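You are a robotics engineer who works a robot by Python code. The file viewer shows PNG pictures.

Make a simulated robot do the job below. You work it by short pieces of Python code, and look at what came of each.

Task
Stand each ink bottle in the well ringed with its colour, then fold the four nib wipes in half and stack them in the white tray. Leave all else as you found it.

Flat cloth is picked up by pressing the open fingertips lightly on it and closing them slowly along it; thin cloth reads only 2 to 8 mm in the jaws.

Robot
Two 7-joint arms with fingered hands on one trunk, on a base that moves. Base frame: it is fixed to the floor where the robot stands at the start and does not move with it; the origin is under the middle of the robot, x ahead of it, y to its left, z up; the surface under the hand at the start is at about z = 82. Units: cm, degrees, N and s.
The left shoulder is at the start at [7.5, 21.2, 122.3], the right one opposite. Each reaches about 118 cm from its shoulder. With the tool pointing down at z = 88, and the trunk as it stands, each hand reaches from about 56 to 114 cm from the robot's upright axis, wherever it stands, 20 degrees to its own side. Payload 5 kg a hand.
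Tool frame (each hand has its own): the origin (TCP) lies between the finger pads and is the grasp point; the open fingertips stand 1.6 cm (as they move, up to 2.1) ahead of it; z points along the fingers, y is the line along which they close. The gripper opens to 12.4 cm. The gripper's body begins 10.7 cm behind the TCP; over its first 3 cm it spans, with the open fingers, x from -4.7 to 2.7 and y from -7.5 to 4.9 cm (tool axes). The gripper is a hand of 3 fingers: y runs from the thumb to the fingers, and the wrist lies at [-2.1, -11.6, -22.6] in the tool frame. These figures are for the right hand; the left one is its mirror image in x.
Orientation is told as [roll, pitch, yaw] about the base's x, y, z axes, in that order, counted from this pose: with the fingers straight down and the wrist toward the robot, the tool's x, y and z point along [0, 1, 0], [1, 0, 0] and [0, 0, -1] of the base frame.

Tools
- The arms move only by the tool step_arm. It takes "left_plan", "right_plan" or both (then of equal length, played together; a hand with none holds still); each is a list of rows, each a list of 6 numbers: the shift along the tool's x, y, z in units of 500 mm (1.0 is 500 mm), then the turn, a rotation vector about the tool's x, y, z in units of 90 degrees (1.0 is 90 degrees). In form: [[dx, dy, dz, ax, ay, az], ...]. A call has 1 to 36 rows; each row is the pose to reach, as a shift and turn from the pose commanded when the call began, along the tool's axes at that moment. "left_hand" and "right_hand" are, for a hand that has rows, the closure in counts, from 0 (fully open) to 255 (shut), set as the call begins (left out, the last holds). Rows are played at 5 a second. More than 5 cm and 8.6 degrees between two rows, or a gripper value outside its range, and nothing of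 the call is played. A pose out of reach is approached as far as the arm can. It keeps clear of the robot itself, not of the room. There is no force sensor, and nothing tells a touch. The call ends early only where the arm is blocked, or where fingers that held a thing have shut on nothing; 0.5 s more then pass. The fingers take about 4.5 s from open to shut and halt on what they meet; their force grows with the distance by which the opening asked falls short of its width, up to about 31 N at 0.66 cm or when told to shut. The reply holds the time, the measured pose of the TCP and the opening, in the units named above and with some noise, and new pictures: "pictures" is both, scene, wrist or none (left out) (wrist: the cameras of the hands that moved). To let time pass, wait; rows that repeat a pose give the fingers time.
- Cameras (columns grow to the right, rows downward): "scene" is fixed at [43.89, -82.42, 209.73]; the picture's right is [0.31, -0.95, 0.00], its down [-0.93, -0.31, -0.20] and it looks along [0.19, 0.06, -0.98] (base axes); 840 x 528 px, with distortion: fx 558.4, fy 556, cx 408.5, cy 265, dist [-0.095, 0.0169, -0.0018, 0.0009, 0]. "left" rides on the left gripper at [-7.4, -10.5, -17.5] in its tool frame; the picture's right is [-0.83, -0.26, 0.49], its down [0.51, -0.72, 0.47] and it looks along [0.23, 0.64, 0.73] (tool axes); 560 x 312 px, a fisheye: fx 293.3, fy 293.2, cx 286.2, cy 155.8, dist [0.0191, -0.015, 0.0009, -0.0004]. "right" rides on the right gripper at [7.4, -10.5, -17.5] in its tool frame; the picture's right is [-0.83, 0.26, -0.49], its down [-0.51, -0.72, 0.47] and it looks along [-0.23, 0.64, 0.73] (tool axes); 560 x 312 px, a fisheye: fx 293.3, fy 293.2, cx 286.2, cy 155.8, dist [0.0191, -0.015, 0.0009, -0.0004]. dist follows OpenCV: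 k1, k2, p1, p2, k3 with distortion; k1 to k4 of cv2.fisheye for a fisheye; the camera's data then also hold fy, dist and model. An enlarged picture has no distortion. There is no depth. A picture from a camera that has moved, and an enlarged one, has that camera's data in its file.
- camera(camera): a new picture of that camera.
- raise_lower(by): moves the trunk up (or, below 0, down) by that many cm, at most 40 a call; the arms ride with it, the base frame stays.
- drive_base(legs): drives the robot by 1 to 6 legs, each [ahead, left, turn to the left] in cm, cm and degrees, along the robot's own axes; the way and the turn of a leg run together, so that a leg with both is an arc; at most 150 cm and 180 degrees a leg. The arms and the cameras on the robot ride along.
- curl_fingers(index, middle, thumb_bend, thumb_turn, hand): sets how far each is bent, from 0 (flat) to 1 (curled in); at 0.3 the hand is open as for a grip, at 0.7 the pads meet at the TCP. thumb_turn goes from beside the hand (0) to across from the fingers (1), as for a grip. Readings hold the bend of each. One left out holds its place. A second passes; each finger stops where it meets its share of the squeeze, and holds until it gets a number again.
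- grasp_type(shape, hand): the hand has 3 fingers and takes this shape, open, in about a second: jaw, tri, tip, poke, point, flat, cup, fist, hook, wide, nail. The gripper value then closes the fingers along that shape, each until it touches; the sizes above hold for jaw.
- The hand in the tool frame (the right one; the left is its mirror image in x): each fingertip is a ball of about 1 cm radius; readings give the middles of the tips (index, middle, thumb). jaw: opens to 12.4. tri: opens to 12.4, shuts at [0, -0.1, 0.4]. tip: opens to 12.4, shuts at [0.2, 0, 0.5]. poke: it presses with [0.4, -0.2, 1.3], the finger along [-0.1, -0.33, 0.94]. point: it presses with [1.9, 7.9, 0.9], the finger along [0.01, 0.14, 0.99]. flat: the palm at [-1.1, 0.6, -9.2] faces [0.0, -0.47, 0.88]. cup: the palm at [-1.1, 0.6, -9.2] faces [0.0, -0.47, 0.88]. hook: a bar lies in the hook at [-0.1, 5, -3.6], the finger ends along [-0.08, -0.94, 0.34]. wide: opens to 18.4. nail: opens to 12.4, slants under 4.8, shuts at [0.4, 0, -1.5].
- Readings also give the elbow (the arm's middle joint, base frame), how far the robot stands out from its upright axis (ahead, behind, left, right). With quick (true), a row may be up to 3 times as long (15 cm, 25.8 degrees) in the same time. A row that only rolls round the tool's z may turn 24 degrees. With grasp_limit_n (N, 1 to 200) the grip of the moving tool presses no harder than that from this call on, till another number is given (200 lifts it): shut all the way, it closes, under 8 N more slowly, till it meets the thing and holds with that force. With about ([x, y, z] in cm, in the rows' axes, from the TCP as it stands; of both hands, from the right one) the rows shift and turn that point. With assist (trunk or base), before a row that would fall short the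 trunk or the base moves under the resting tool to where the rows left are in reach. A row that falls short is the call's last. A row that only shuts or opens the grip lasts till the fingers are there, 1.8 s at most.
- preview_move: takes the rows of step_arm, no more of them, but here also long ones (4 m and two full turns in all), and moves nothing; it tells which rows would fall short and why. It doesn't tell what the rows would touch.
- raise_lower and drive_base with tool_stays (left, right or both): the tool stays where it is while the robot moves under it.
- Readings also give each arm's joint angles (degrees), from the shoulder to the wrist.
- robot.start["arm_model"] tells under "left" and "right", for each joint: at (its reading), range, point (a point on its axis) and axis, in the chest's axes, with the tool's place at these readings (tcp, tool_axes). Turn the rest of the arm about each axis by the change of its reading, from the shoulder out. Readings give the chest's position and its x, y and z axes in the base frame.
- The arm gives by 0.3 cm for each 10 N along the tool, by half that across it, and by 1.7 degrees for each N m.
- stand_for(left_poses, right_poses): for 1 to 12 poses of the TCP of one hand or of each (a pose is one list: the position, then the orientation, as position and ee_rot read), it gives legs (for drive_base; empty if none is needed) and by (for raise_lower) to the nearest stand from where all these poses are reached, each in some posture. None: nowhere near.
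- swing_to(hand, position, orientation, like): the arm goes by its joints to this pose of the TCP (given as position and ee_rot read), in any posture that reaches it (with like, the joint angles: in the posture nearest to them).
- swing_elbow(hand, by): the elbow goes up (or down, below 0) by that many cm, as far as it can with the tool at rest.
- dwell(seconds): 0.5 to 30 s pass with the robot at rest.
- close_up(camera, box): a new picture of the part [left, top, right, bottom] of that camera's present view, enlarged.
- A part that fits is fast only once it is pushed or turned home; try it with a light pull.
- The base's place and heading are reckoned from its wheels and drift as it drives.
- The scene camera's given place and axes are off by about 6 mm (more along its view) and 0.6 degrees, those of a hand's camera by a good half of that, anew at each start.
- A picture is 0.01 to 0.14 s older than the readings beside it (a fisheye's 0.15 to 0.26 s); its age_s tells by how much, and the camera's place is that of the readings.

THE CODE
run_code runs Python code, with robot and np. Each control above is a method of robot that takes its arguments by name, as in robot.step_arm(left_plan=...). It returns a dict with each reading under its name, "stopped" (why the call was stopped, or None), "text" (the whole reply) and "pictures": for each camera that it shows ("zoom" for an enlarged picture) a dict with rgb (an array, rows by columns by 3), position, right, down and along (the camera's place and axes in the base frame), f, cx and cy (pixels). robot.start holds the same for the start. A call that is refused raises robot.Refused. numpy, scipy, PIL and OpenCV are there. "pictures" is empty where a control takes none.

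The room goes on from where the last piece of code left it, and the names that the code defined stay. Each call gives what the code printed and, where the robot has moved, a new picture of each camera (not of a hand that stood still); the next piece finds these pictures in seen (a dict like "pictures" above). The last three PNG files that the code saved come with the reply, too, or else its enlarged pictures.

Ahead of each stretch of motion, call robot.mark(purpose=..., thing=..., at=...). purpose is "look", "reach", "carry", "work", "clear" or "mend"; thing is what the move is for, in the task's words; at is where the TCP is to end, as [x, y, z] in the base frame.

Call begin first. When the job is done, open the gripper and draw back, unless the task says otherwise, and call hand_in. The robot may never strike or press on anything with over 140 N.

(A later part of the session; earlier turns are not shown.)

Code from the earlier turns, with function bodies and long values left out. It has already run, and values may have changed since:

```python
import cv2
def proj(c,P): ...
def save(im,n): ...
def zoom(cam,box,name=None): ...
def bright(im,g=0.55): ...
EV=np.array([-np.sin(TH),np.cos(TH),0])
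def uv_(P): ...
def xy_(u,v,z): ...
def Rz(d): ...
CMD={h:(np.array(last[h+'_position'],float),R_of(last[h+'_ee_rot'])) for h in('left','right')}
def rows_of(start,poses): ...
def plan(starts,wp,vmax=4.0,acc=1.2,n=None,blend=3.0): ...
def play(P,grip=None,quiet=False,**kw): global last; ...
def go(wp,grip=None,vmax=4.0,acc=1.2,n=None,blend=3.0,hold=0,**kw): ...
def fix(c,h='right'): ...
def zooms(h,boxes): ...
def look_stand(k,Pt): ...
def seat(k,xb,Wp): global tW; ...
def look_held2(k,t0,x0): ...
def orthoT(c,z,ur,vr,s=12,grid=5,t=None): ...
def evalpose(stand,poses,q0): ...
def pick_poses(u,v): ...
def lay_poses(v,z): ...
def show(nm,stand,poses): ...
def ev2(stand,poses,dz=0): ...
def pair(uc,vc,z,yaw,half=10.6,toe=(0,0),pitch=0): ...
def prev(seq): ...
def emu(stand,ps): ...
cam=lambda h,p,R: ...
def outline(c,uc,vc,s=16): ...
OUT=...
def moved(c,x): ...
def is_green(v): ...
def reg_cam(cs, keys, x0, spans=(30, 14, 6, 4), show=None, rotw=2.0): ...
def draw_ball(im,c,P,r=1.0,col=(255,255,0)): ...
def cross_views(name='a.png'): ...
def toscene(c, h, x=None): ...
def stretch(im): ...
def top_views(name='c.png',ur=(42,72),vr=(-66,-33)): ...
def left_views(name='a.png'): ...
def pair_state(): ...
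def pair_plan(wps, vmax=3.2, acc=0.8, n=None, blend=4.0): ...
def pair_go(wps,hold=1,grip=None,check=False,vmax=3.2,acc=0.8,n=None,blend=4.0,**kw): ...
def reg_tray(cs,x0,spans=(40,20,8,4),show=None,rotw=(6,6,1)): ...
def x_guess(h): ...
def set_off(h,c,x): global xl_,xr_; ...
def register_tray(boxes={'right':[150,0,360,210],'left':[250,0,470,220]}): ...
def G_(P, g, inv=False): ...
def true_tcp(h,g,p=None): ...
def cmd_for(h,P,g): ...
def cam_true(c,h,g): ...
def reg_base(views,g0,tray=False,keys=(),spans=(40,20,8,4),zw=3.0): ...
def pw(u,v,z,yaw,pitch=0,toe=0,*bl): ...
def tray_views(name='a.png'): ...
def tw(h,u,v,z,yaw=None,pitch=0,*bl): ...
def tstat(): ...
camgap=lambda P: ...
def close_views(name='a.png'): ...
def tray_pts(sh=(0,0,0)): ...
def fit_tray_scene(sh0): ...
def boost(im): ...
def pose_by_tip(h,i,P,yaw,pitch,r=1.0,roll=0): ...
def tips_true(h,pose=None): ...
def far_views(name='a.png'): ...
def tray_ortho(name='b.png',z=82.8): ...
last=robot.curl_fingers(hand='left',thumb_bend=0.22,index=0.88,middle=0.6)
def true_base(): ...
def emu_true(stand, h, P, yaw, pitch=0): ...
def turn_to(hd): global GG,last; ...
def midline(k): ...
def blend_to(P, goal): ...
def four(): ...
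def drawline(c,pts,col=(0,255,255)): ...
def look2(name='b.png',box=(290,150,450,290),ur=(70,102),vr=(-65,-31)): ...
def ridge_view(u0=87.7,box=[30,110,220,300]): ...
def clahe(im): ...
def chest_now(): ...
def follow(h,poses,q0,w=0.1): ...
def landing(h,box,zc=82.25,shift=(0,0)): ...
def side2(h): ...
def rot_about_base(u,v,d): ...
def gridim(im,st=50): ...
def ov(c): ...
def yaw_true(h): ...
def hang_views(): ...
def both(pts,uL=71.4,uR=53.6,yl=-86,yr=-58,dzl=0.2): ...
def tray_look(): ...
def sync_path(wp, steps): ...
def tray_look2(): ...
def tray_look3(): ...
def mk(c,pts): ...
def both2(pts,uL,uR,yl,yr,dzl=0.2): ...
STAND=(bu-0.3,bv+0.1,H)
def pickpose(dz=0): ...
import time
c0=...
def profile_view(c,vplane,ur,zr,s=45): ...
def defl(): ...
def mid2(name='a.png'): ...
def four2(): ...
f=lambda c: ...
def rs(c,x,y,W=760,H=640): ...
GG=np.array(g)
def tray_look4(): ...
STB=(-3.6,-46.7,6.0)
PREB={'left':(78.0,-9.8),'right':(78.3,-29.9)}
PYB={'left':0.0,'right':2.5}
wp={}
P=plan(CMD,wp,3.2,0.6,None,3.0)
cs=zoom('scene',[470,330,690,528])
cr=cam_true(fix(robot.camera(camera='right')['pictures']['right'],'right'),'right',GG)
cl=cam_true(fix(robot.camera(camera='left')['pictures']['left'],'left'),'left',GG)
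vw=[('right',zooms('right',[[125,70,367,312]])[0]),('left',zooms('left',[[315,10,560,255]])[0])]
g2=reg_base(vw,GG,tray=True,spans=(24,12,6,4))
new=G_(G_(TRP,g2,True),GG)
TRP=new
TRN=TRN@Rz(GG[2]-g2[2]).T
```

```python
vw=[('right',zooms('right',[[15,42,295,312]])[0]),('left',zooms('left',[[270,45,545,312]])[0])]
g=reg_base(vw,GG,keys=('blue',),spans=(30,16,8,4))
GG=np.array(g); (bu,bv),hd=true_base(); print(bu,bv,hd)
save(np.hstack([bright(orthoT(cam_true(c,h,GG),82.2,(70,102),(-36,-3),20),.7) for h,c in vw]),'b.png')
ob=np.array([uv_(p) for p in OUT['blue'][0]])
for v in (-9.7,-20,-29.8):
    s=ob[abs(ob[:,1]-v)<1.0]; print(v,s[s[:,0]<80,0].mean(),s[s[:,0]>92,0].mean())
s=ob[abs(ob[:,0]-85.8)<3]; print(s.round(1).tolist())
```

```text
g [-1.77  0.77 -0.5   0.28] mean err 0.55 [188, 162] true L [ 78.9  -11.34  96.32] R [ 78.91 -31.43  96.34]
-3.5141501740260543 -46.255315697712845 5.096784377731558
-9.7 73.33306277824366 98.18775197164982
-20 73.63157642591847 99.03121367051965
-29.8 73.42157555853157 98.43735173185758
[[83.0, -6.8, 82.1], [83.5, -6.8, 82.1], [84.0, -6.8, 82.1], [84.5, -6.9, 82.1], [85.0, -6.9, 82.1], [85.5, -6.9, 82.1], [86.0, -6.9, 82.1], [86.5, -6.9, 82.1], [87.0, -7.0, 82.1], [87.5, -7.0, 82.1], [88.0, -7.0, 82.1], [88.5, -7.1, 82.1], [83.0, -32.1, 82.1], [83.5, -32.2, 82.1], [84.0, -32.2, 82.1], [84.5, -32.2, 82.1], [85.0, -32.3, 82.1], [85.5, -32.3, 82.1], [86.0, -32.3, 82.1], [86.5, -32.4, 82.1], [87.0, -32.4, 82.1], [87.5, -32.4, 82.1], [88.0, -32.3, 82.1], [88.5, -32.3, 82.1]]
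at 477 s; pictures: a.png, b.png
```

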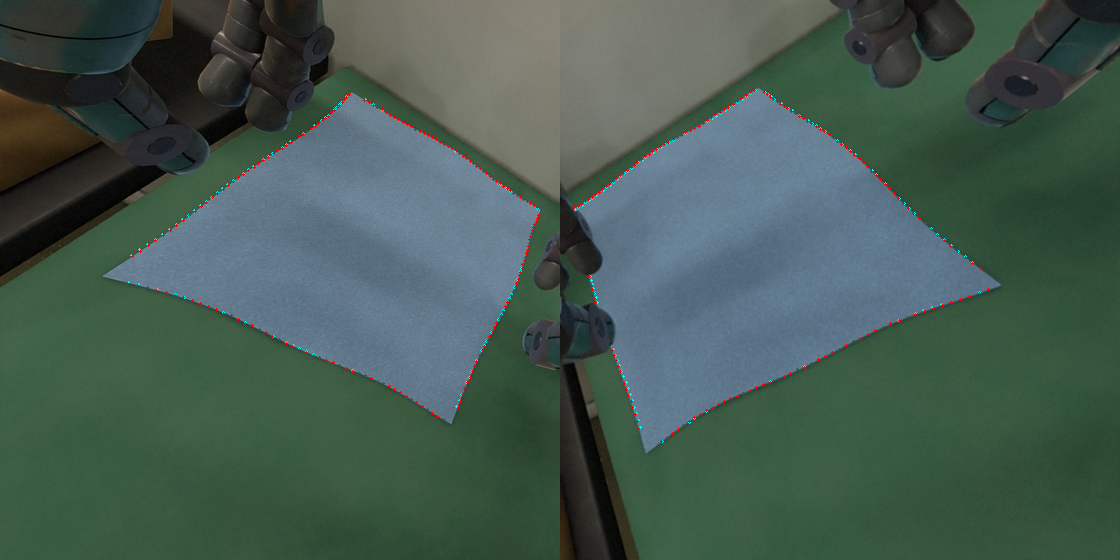

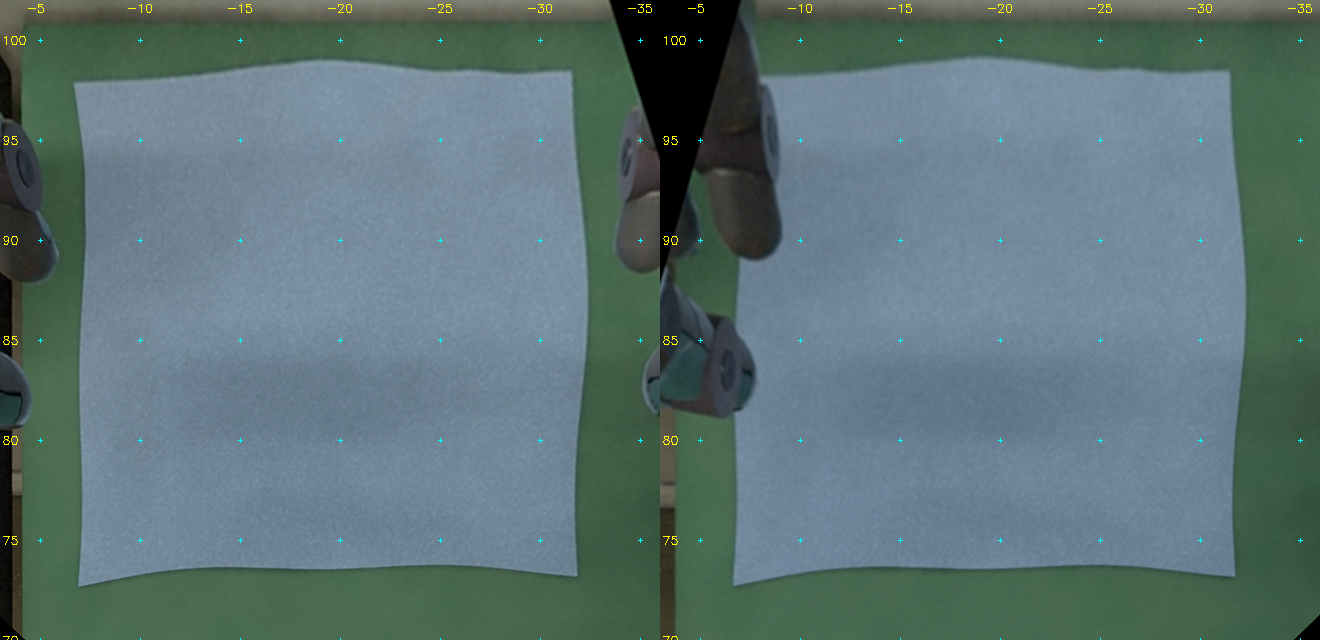

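```python
PICK={'left':(86.0,-9.6),'right':(86.15,-29.75)}; PY={'left':0.0,'right':2.3}; PP={'left':-0.4,'right':-0.4}; ZP={'left':83.76,'right':83.72}
wp={h:[tw(h,*PICK[h],87.0,PY[h],PP[h],2.0),tw(h,*PICK[h],ZP[h],PY[h],PP[h])] for h in PICK}
P=plan(CMD,wp,2.2,0.35,None,3.0); print(len(P['left']),camgap(P))
t=robot.preview_move(**{h+'_plan':rows_of(CMD[h],P[h]) for h in P})['text']; print(t[:100])
if 'fall short' not in t:
    robot.mark(purpose='reach',thing='blue nib wipe',at=[float(x) for x in (wp['left'][-1][0]+wp['right'][-1][0])/2])
    for h in P: P[h]=P[h]+[P[h][-1]]*2
    r=play(P,{'left':172,'right':172},quiet=True,grasp_limit_n=22); defl(); tstat()
    four2(); mid2()
```

```text
14 5.320625230206028
every row is in reach
left fingertips at the last pose, as now bent (base frame): [[85.9, -27.5, 82.
left rot defl [-0.1  0.2 -0.1] pos [ 0.13 -0.04 -0.36] tips [[-0.78, 2.99, 0.51], [1.48, 2.98, 0.48], [0.0, -3.06, 0.37]]
right rot defl [-0.1  0.1 -0.2] pos [ 0.09 -0.02 -0.23] tips [[0.91, 2.89, 0.48], [-1.55, 3.01, 0.48], [0.05, -3.14, 0.44]]
left true [85.96 -9.47 84.12] meas-cmd [-0.02  0.14  0.36]
right true [ 86.12 -29.66  83.95] meas-cmd [-0.01  0.1   0.23]
at 481 s; pictures: scene, right, left, b.png, a.png
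```

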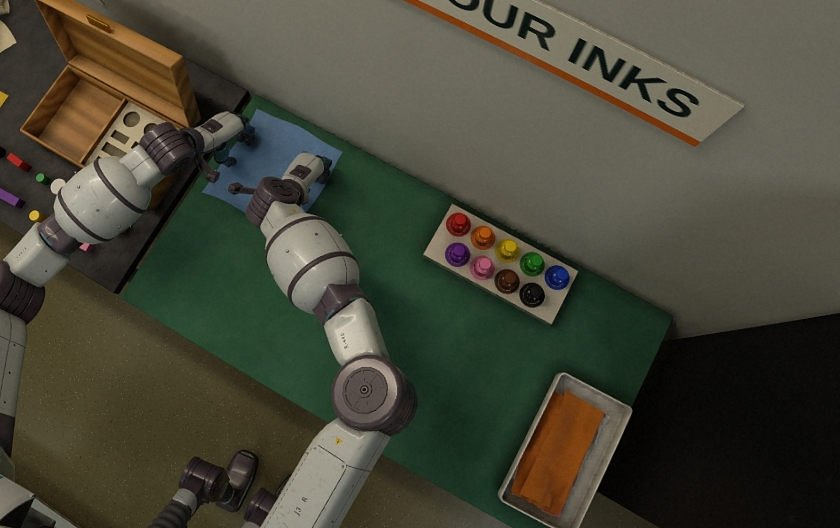

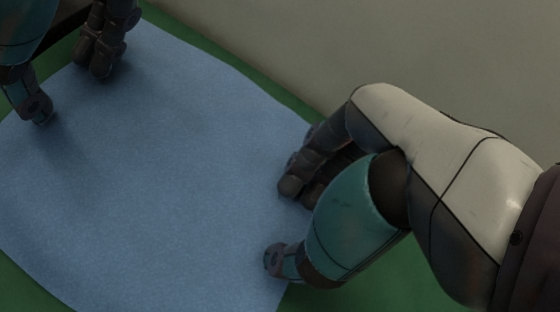

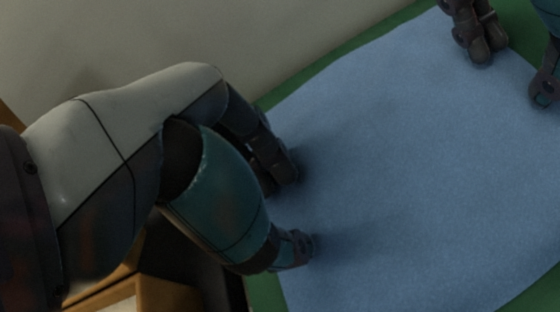

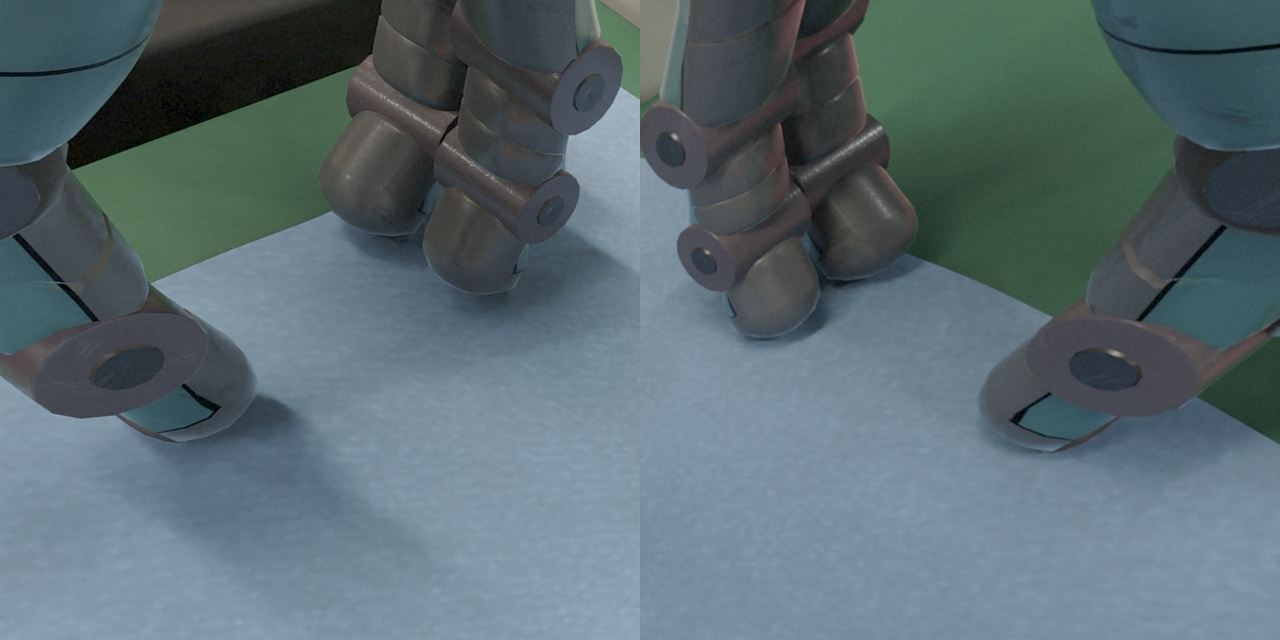

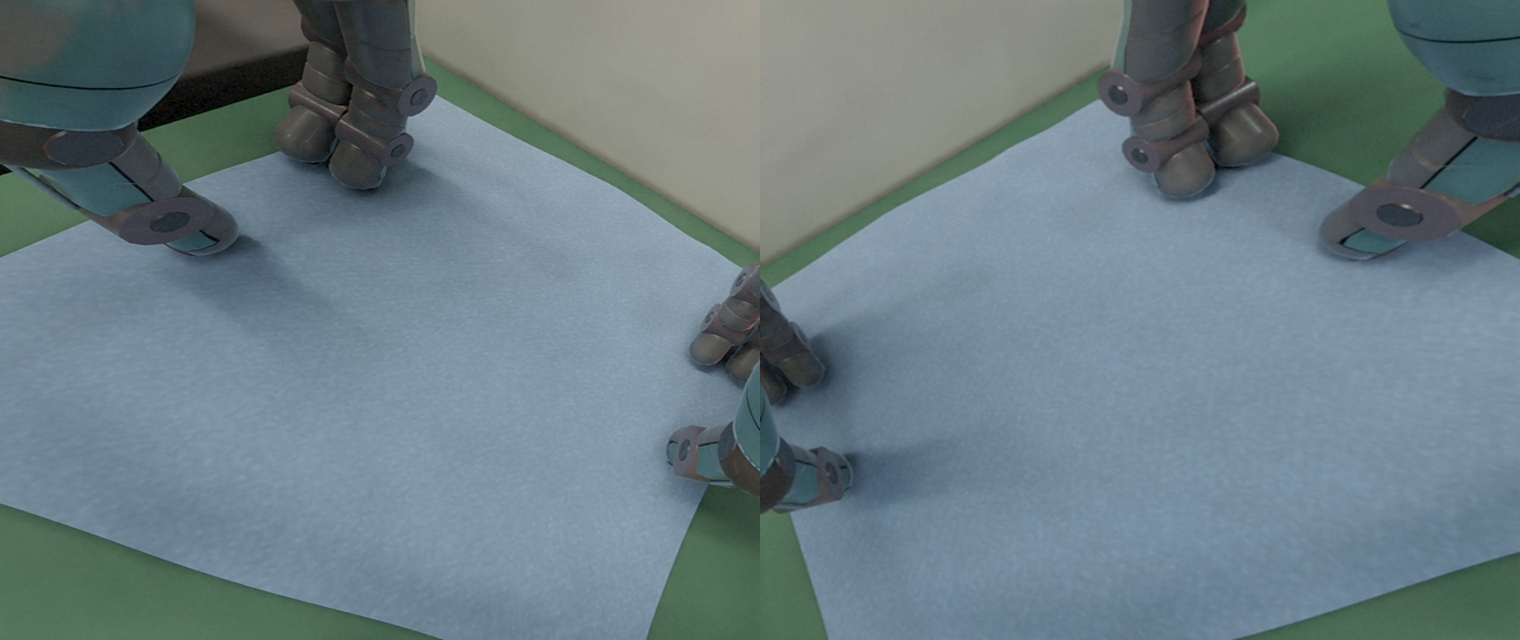

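```python
ZP={'left':83.76,'right':83.60}
robot.mark(purpose='work',thing='blue nib wipe',at=[float(x) for x in (CMD['left'][0]+CMD['right'][0])/2])
r=go(pickpose(),grip={'left':255,'right':255},n=1,hold=8,grasp_limit_n=16,quiet=True); defl()
print({k:last[k] for k in last if 'bend' in k or 'width' in k})
time.sleep(0.6)
four2(); mid2()
```

```text
left rot defl [-0.1  0.1 -0.1] pos [ 0.01 -0.17 -0.36] tips [[-0.87, 0.27, 0.48], [1.48, 0.06, 0.44], [0.08, -0.98, 0.32]]
right rot defl [ 0.2  0.3 -0.3] pos [ 0.22 -0.3  -0.53] tips [[0.9, 0.26, 0.5], [-1.63, 0.29, 0.45], [-0.08, -1.46, 0.64]]
{'left_grip_width': 0.0, 'left_bend': [0.71, 0.72, 0.7, 1.0], 'right_grip_width': 0.0, 'right_bend': [0.7, 0.71, 0.7, 1.0]}
at 483 s; pictures: scene, right, left, b.png, a.png
```

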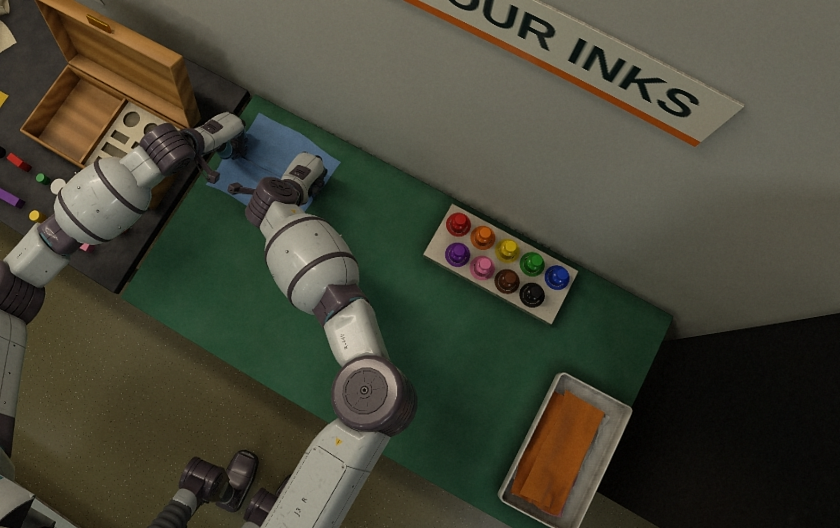

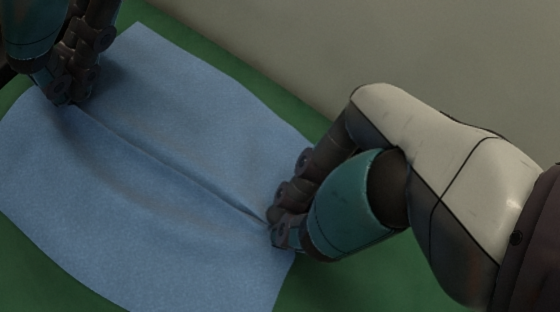

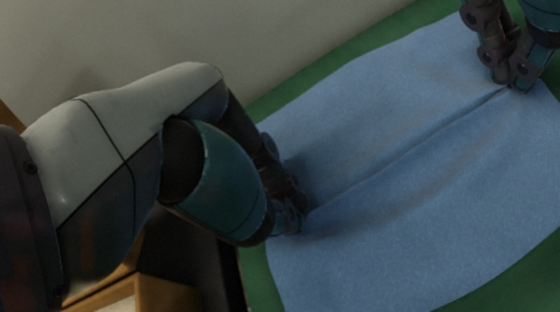

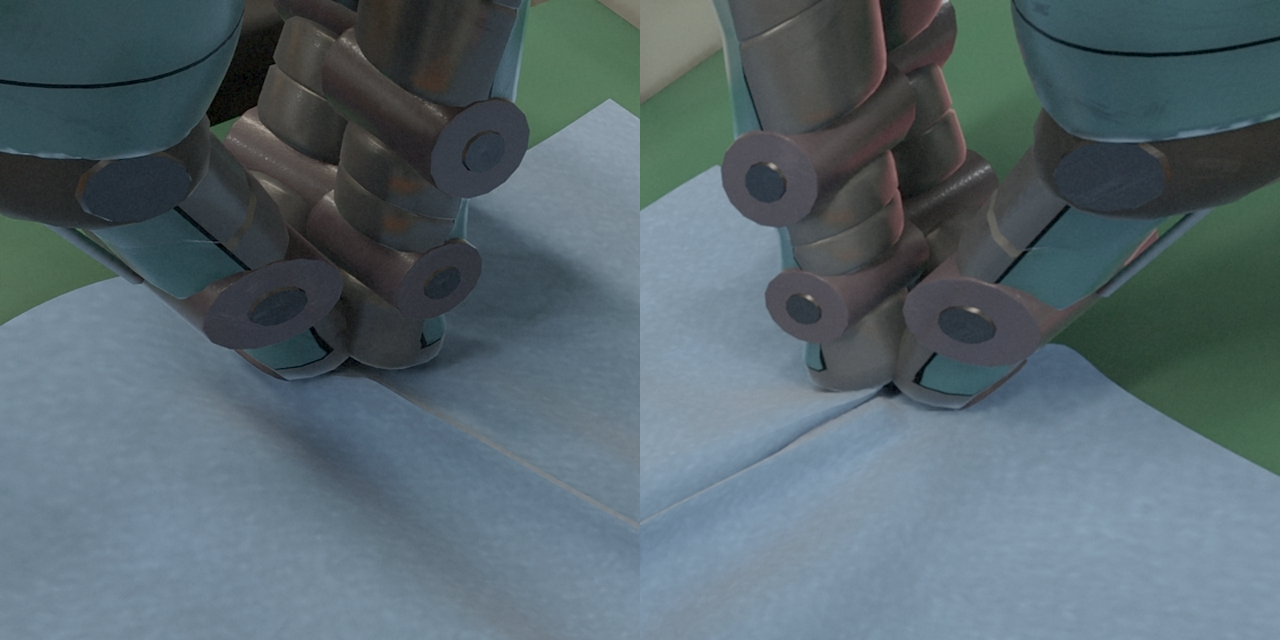

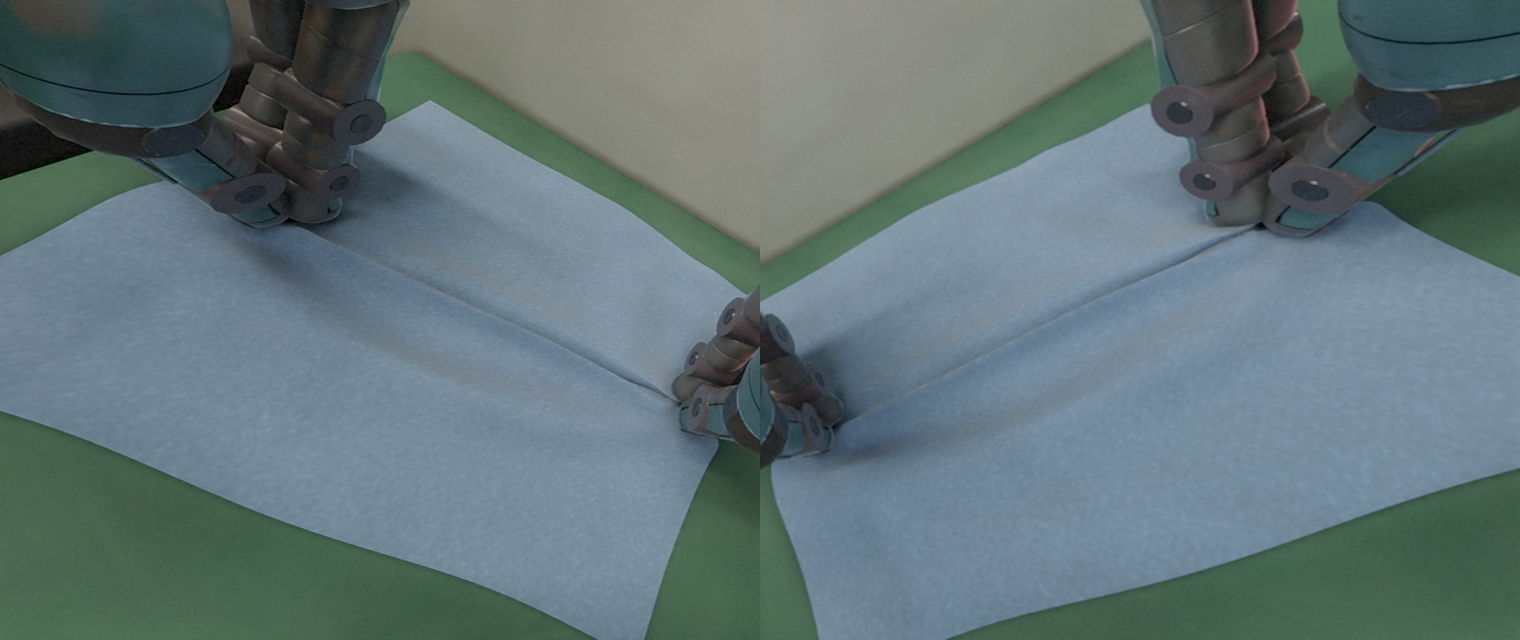

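```python
robot.mark(purpose='carry',thing='blue nib wipe',at=[float(x) for x in (CMD['left'][0]+CMD['right'][0])/2+[0,0,2.9]])
r=go(pickpose(2.9),vmax=0.7,acc=0.3,hold=1,quiet=True); defl()
time.sleep(0.6)
four2(); mid2()
```

```text
left rot defl [-0.2  0.2 -0.1] pos [ 0.04  0.01 -0.03] tips [[-0.88, 0.22, 0.53], [1.57, 0.5, 0.52], [0.14, -1.07, 0.32]]
right rot defl [ 0.   0.1 -0.2] pos [-0.01  0.02  0.08] tips [[0.8, 0.66, 0.49], [-1.63, 0.53, 0.56], [-0.19, -0.79, 0.33]]
at 487 s; pictures: scene, right, left, b.png, a.png
```

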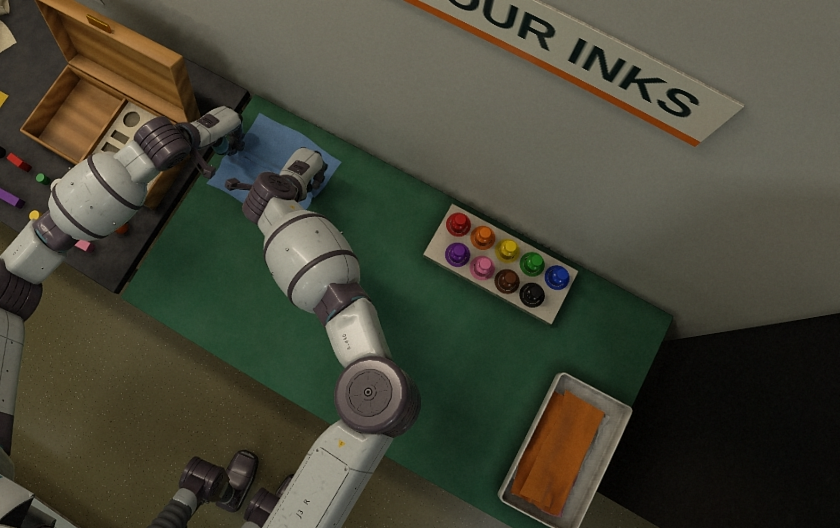

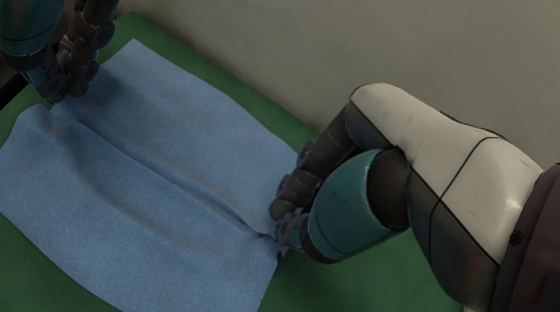

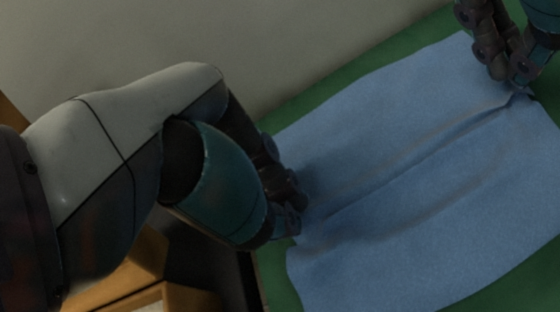

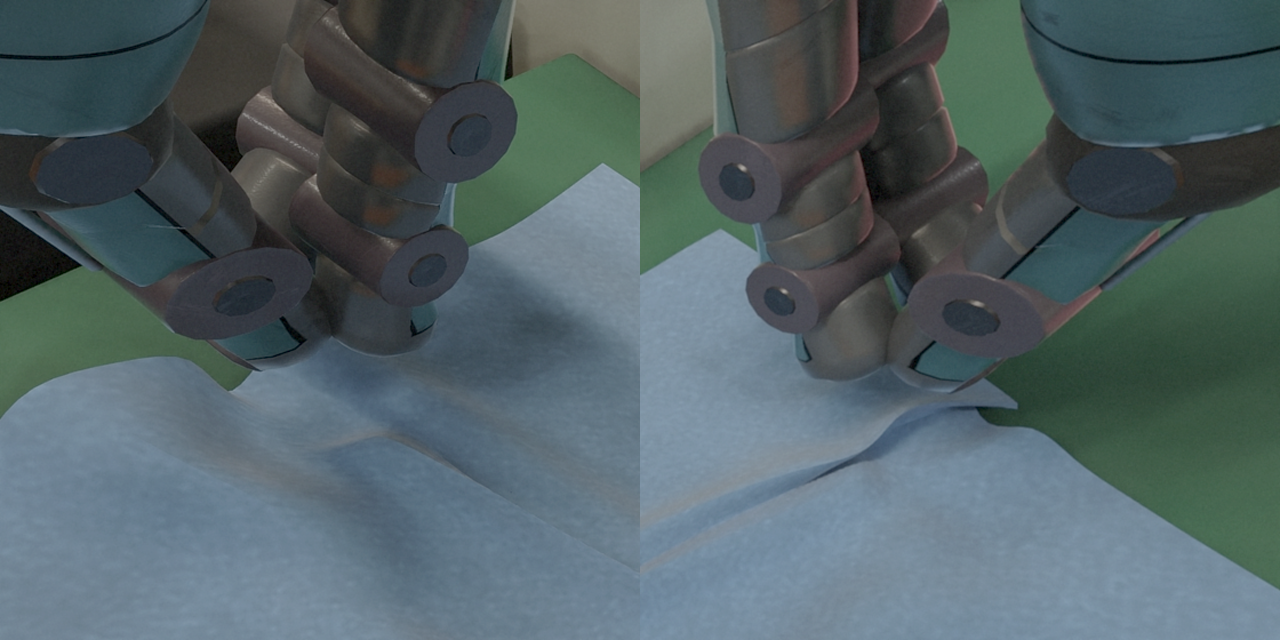

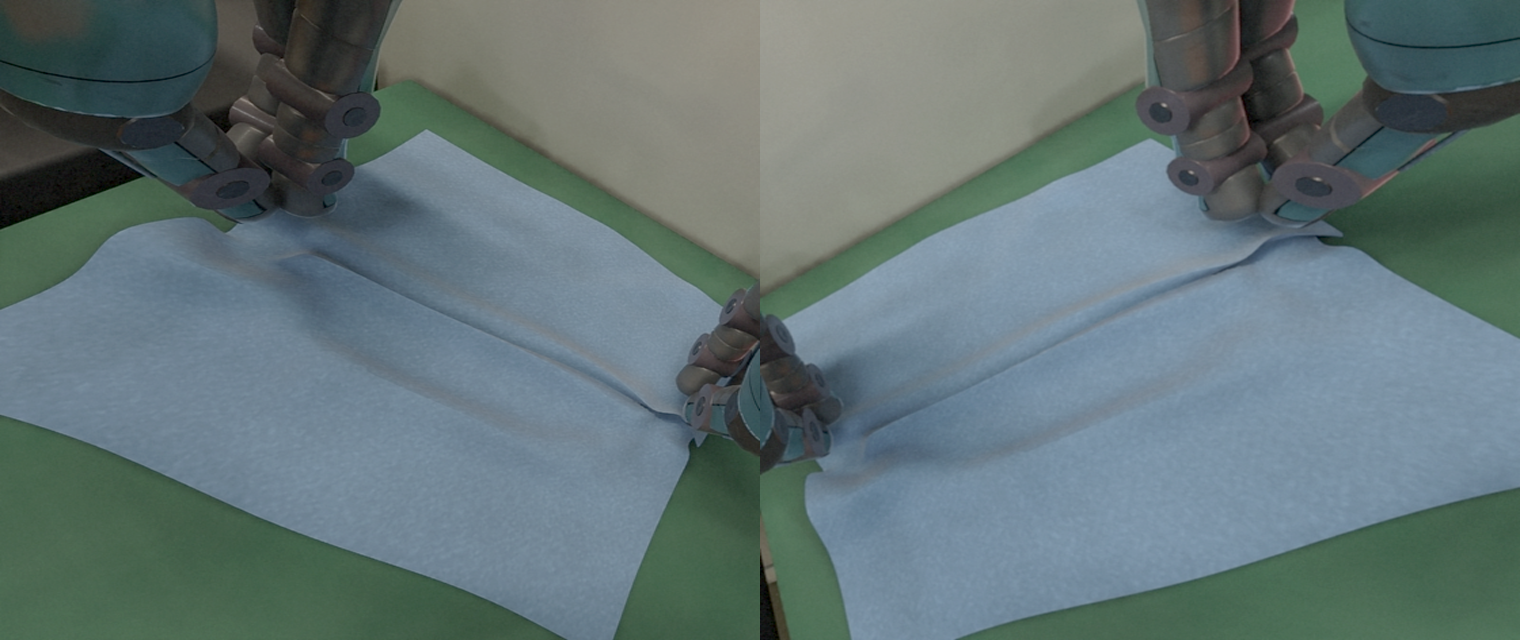

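```python
cr=cam_true(zooms('right',[[0,20,300,312]])[0],'right',GG); cl=cam_true(zooms('left',[[260,10,560,312]])[0],'left',GG); cs=zoom('scene',[190,95,350,250])
save(np.hstack([clahe(bright(orthoT(c,82.8,(73,100),(-35,-4),19),.7)) for c in (cr,cl,cs)]),'a.png')
za,=zooms('right',[[0,70,150,190]]); zb,=zooms('left',[[430,50,560,170]])
zc,=zooms('left',[[250,170,380,300]]); zd,=zooms('right',[[200,170,330,300]])
f=lambda c:cv2.resize(clahe(bright(c['rgb'],.7)),(640,560),interpolation=cv2.INTER_CUBIC)
save(np.vstack([np.hstack([f(za),f(zb)]),np.hstack([f(zc),f(zd)])]),'b.png')
```

```text
at 490 s; pictures: a.png, b.png
```

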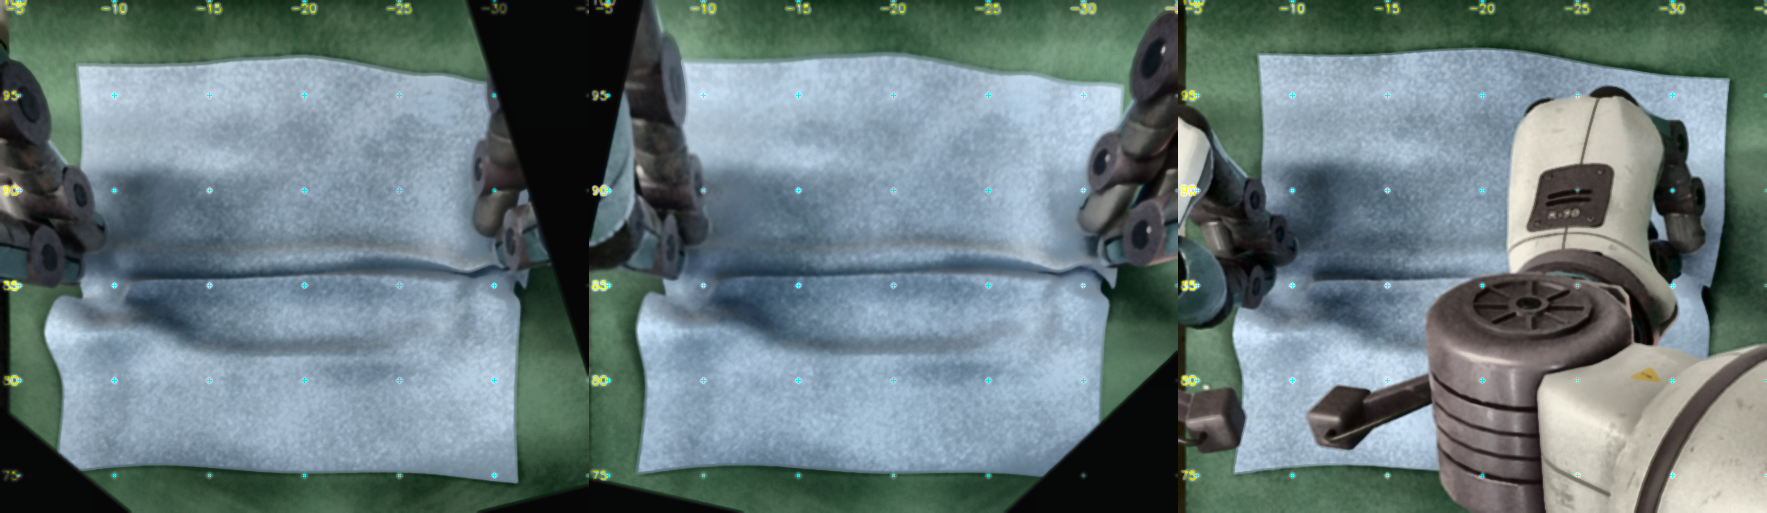

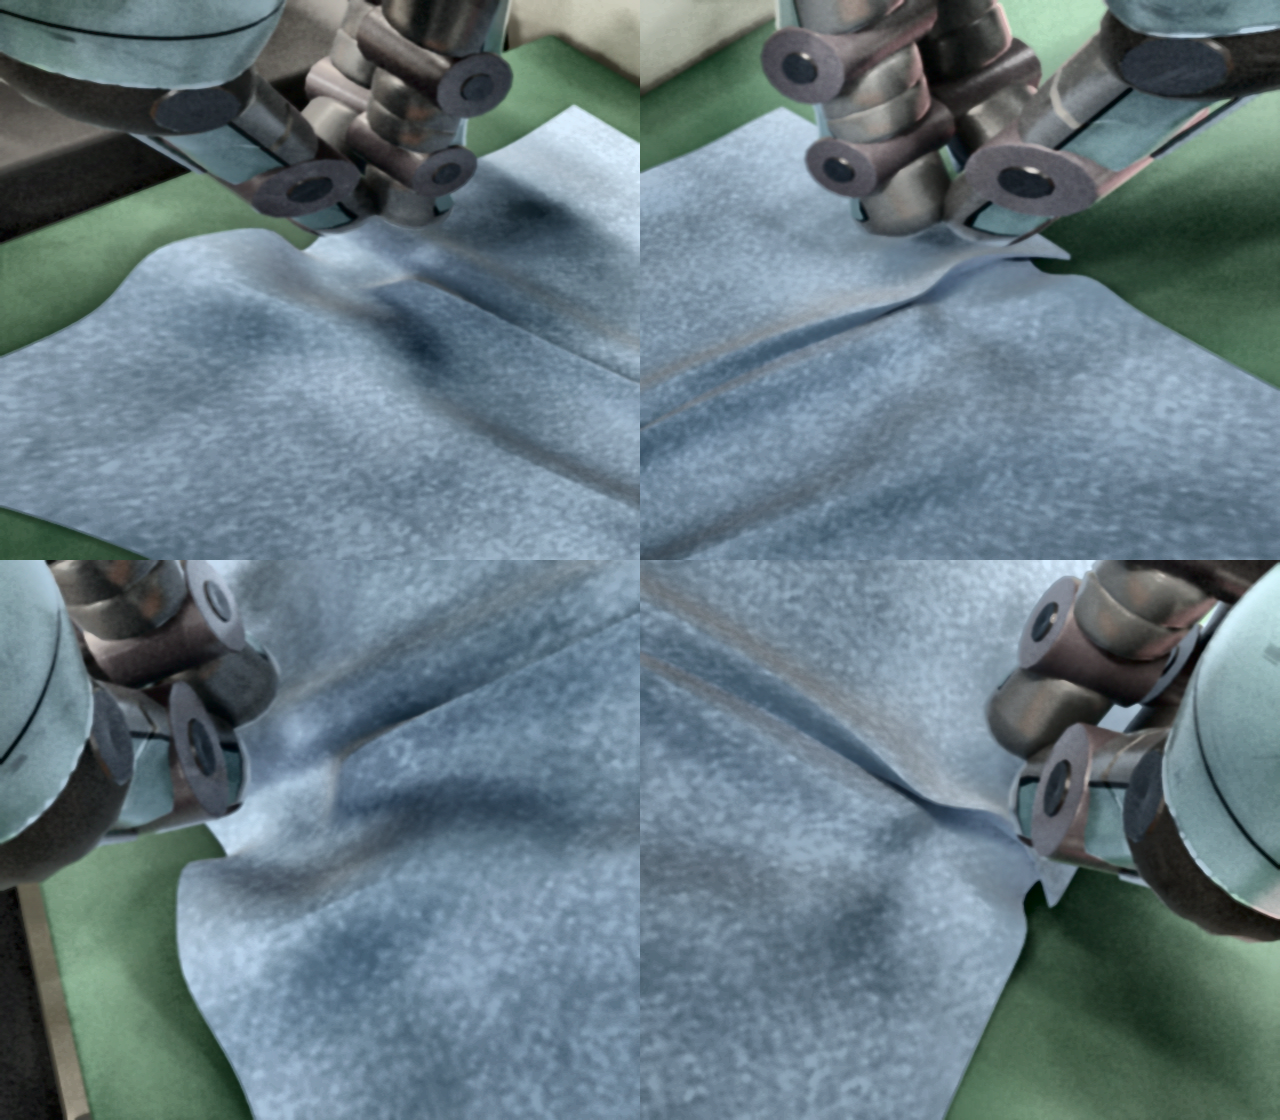

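```python
D0={'left':(78.3,-9.9),'right':(77.8,-29.7)}; DD={'left':-2.3,'right':-2.6}; ZD_={'left':83.85,'right':83.70}
wp={h:[tw(h,D0[h][0],D0[h][1],86.3,PY[h],-0.4,1.5),tw(h,D0[h][0],D0[h][1],ZD_[h],PY[h],-0.4)] for h in D0}
robot.mark(purpose='mend',thing='blue nib wipe',at=[float(x) for x in (wp['left'][-1][0]+wp['right'][-1][0])/2])
r=go(wp,vmax=1.9,acc=0.5,hold=0,quiet=True); defl()
wp={h:[tw(h,D0[h][0]+DD[h],D0[h][1],ZD_[h],PY[h],-0.4)] for h in D0}
r=go(wp,vmax=0.7,acc=0.35,hold=1,quiet=True); defl()
time.sleep(0.8)
def bluelook():
    cr=cam_true(zooms('right',[[0,0,300,290]])[0],'right',GG); cl=cam_true(zooms('left',[[260,0,560,290]])[0],'left',GG); cs=zoom('scene',[180,95,350,260])
    save(np.hstack([clahe(bright(orthoT(c,82.6,(70,100),(-35,-4),19),.7)) for c in (cr,cl,cs)]),'a.png')
    save(np.hstack([cv2.resize(clahe(bright(c['rgb'],.7)),(720,690),interpolation=cv2.INTER_CUBIC) for c in (cr,cl)]),'b.png'); return cr,cl,cs
cr,cl,cs=bluelook()
```

```text
left rot defl [-0.2  0.1 -0.1] pos [-0.02 -0.01 -0.18] tips [[-0.95, 0.01, 0.43], [1.57, 0.23, 0.39], [0.35, -0.97, 0.3]]
right rot defl [-0.2  0.1 -0.2] pos [ 0.01  0.04 -0.23] tips [[1.04, 0.33, 0.55], [-1.54, 0.1, 0.33], [-0.23, -0.52, 0.34]]
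left rot defl [-0.3  0.1 -0.1] pos [-0.02  0.08 -0.17] tips [[-0.82, 0.03, 0.42], [1.5, 0.1, 0.56], [0.34, -0.76, 0.29]]
right rot defl [-0.3  0.1 -0.2] pos [-0.04  0.1  -0.22] tips [[1.04, 0.38, 0.54], [-1.49, 0.24, 0.53], [-0.12, -0.57, 0.28]]
at 494 s; pictures: scene, right, left, a.png, b.png
```

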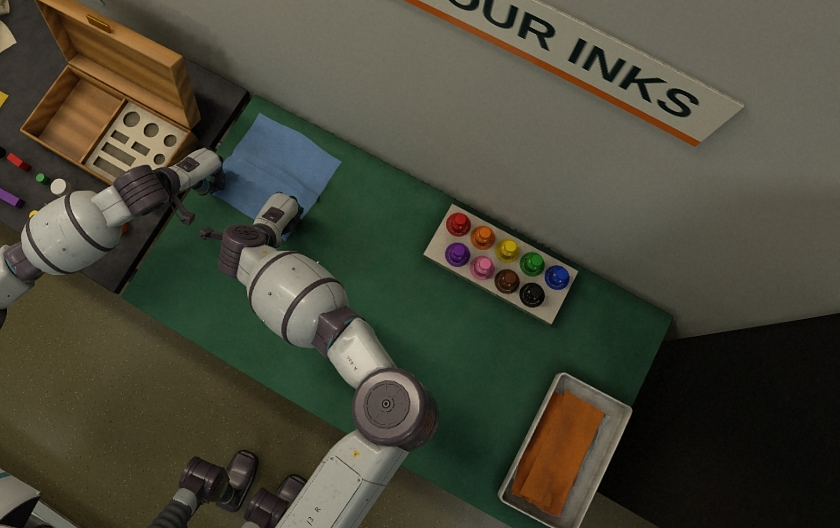

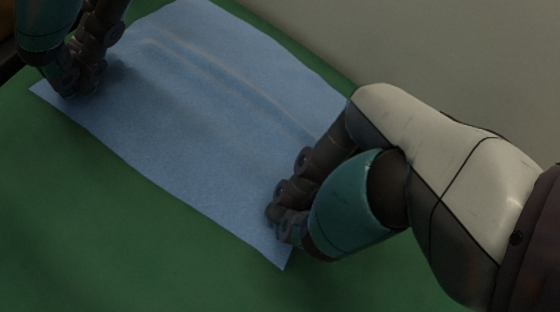

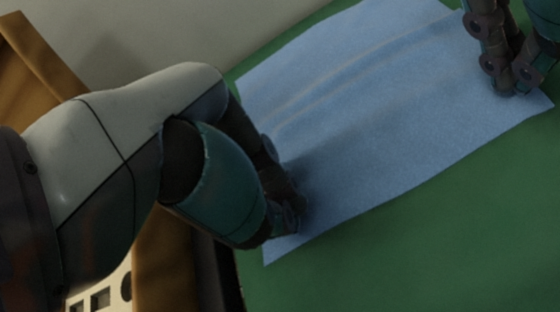

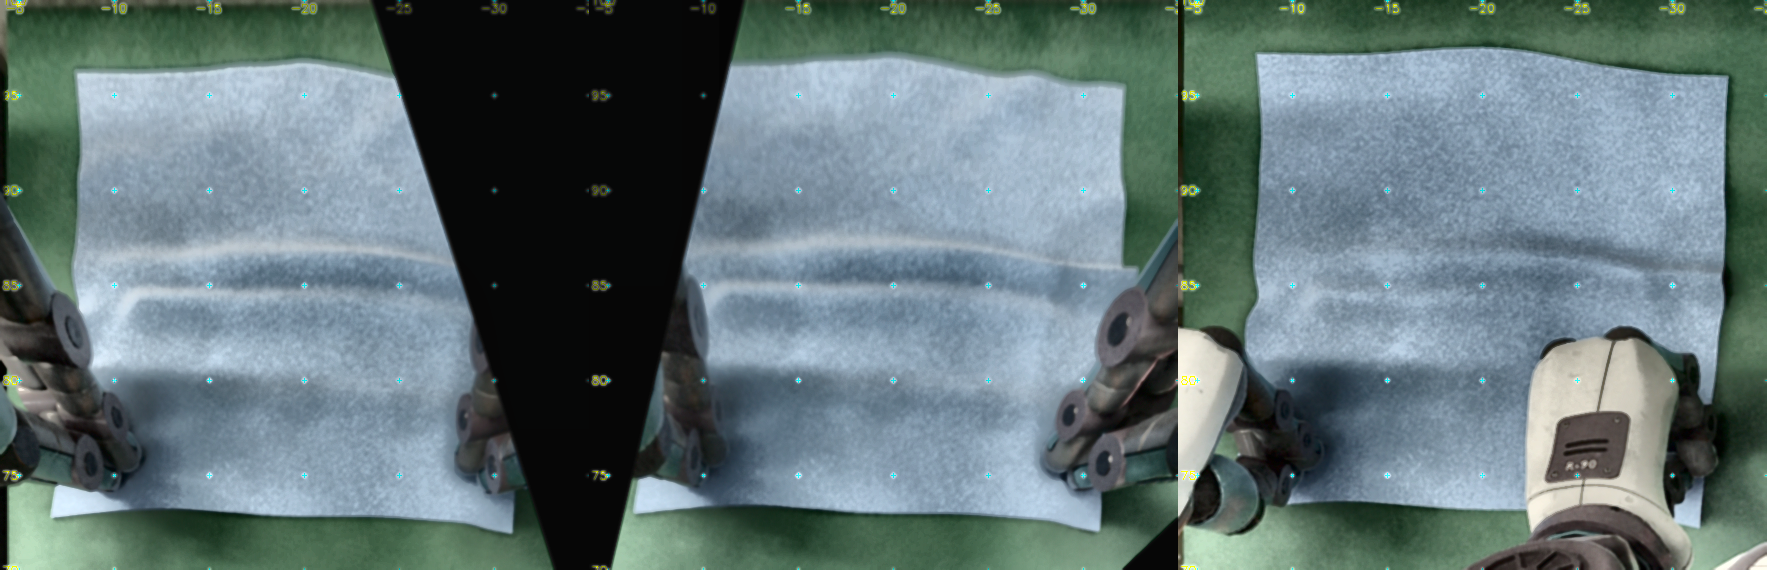

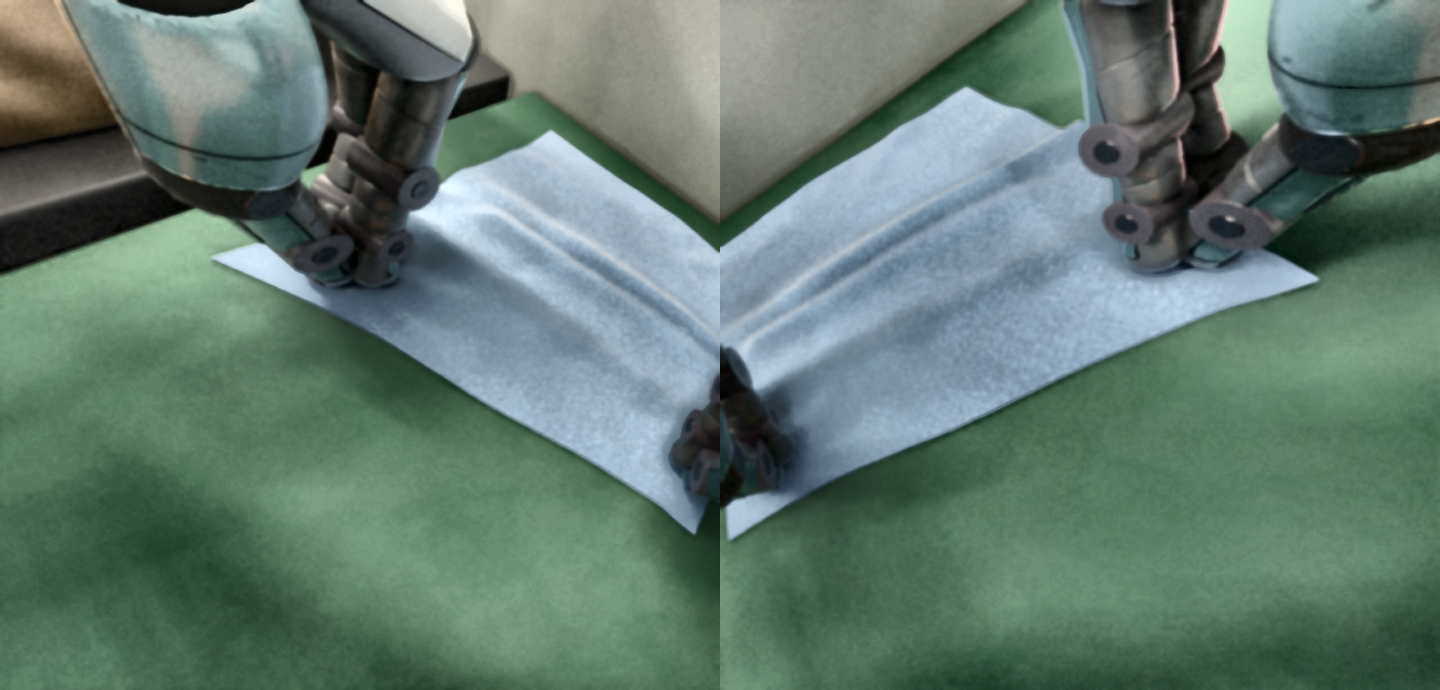

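```python
PICK={'left':(85.3,-10.3),'right':(84.9,-30.0)}
wp={h:[(CMD[h][0]+[0,0,2.8],CMD[h][1],1.5),tw(h,*PICK[h],86.2,PY[h],-0.4)] for h in PICK}
robot.mark(purpose='reach',thing='blue nib wipe',at=[float(x) for x in (wp['left'][-1][0]+wp['right'][-1][0])/2])
P=plan(CMD,wp,1.9,0.6,None,1.5); print(camgap(P))
r=play({h:P[h][:3] for h in P},quiet=True)
r=play({h:P[h][3:]+[P[h][-1]]*3 for h in P},{'left':172,'right':172},quiet=True,grasp_limit_n=22); defl()
time.sleep(0.8)
def bl2():
    cr=cam_true(zooms('right',[[0,20,300,312]])[0],'right',GG); cl=cam_true(zooms('left',[[260,10,560,312]])[0],'left',GG); cs=zoom('scene',[190,95,350,250])
    save(np.hstack([clahe(bright(orthoT(c,82.6,(71,100),(-35,-4),19),.7)) for c in (cr,cl,cs)]),'a.png')
    za,=zooms('right',[[0,60,150,190]]); zb,=zooms('left',[[420,40,560,170]])
    zc,=zooms('left',[[240,160,380,300]]); zd,=zooms('right',[[190,160,330,300]])
    f=lambda c:cv2.resize(clahe(bright(c['rgb'],.7)),(640,580),interpolation=cv2.INTER_CUBIC)
    save(np.vstack([np.hstack([f(za),f(zb)]),np.hstack([f(zc),f(zd)])]),'b.png')
bl2()
```

```text
4.943625700441719
left rot defl [-0.   0.1  0. ] pos [ 0.01  0.05 -0.01] tips [[-0.82, 2.99, 0.53], [1.43, 2.84, 0.44], [-0.03, -3.11, 0.26]]
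right rot defl [ 0.   0.1 -0.2] pos [ 0.03 -0.01  0.02] tips [[0.87, 3.05, 0.47], [-1.47, 2.88, 0.54], [-0.07, -3.03, 0.43]]
at 498 s; pictures: scene, right, left, a.png, b.png
```

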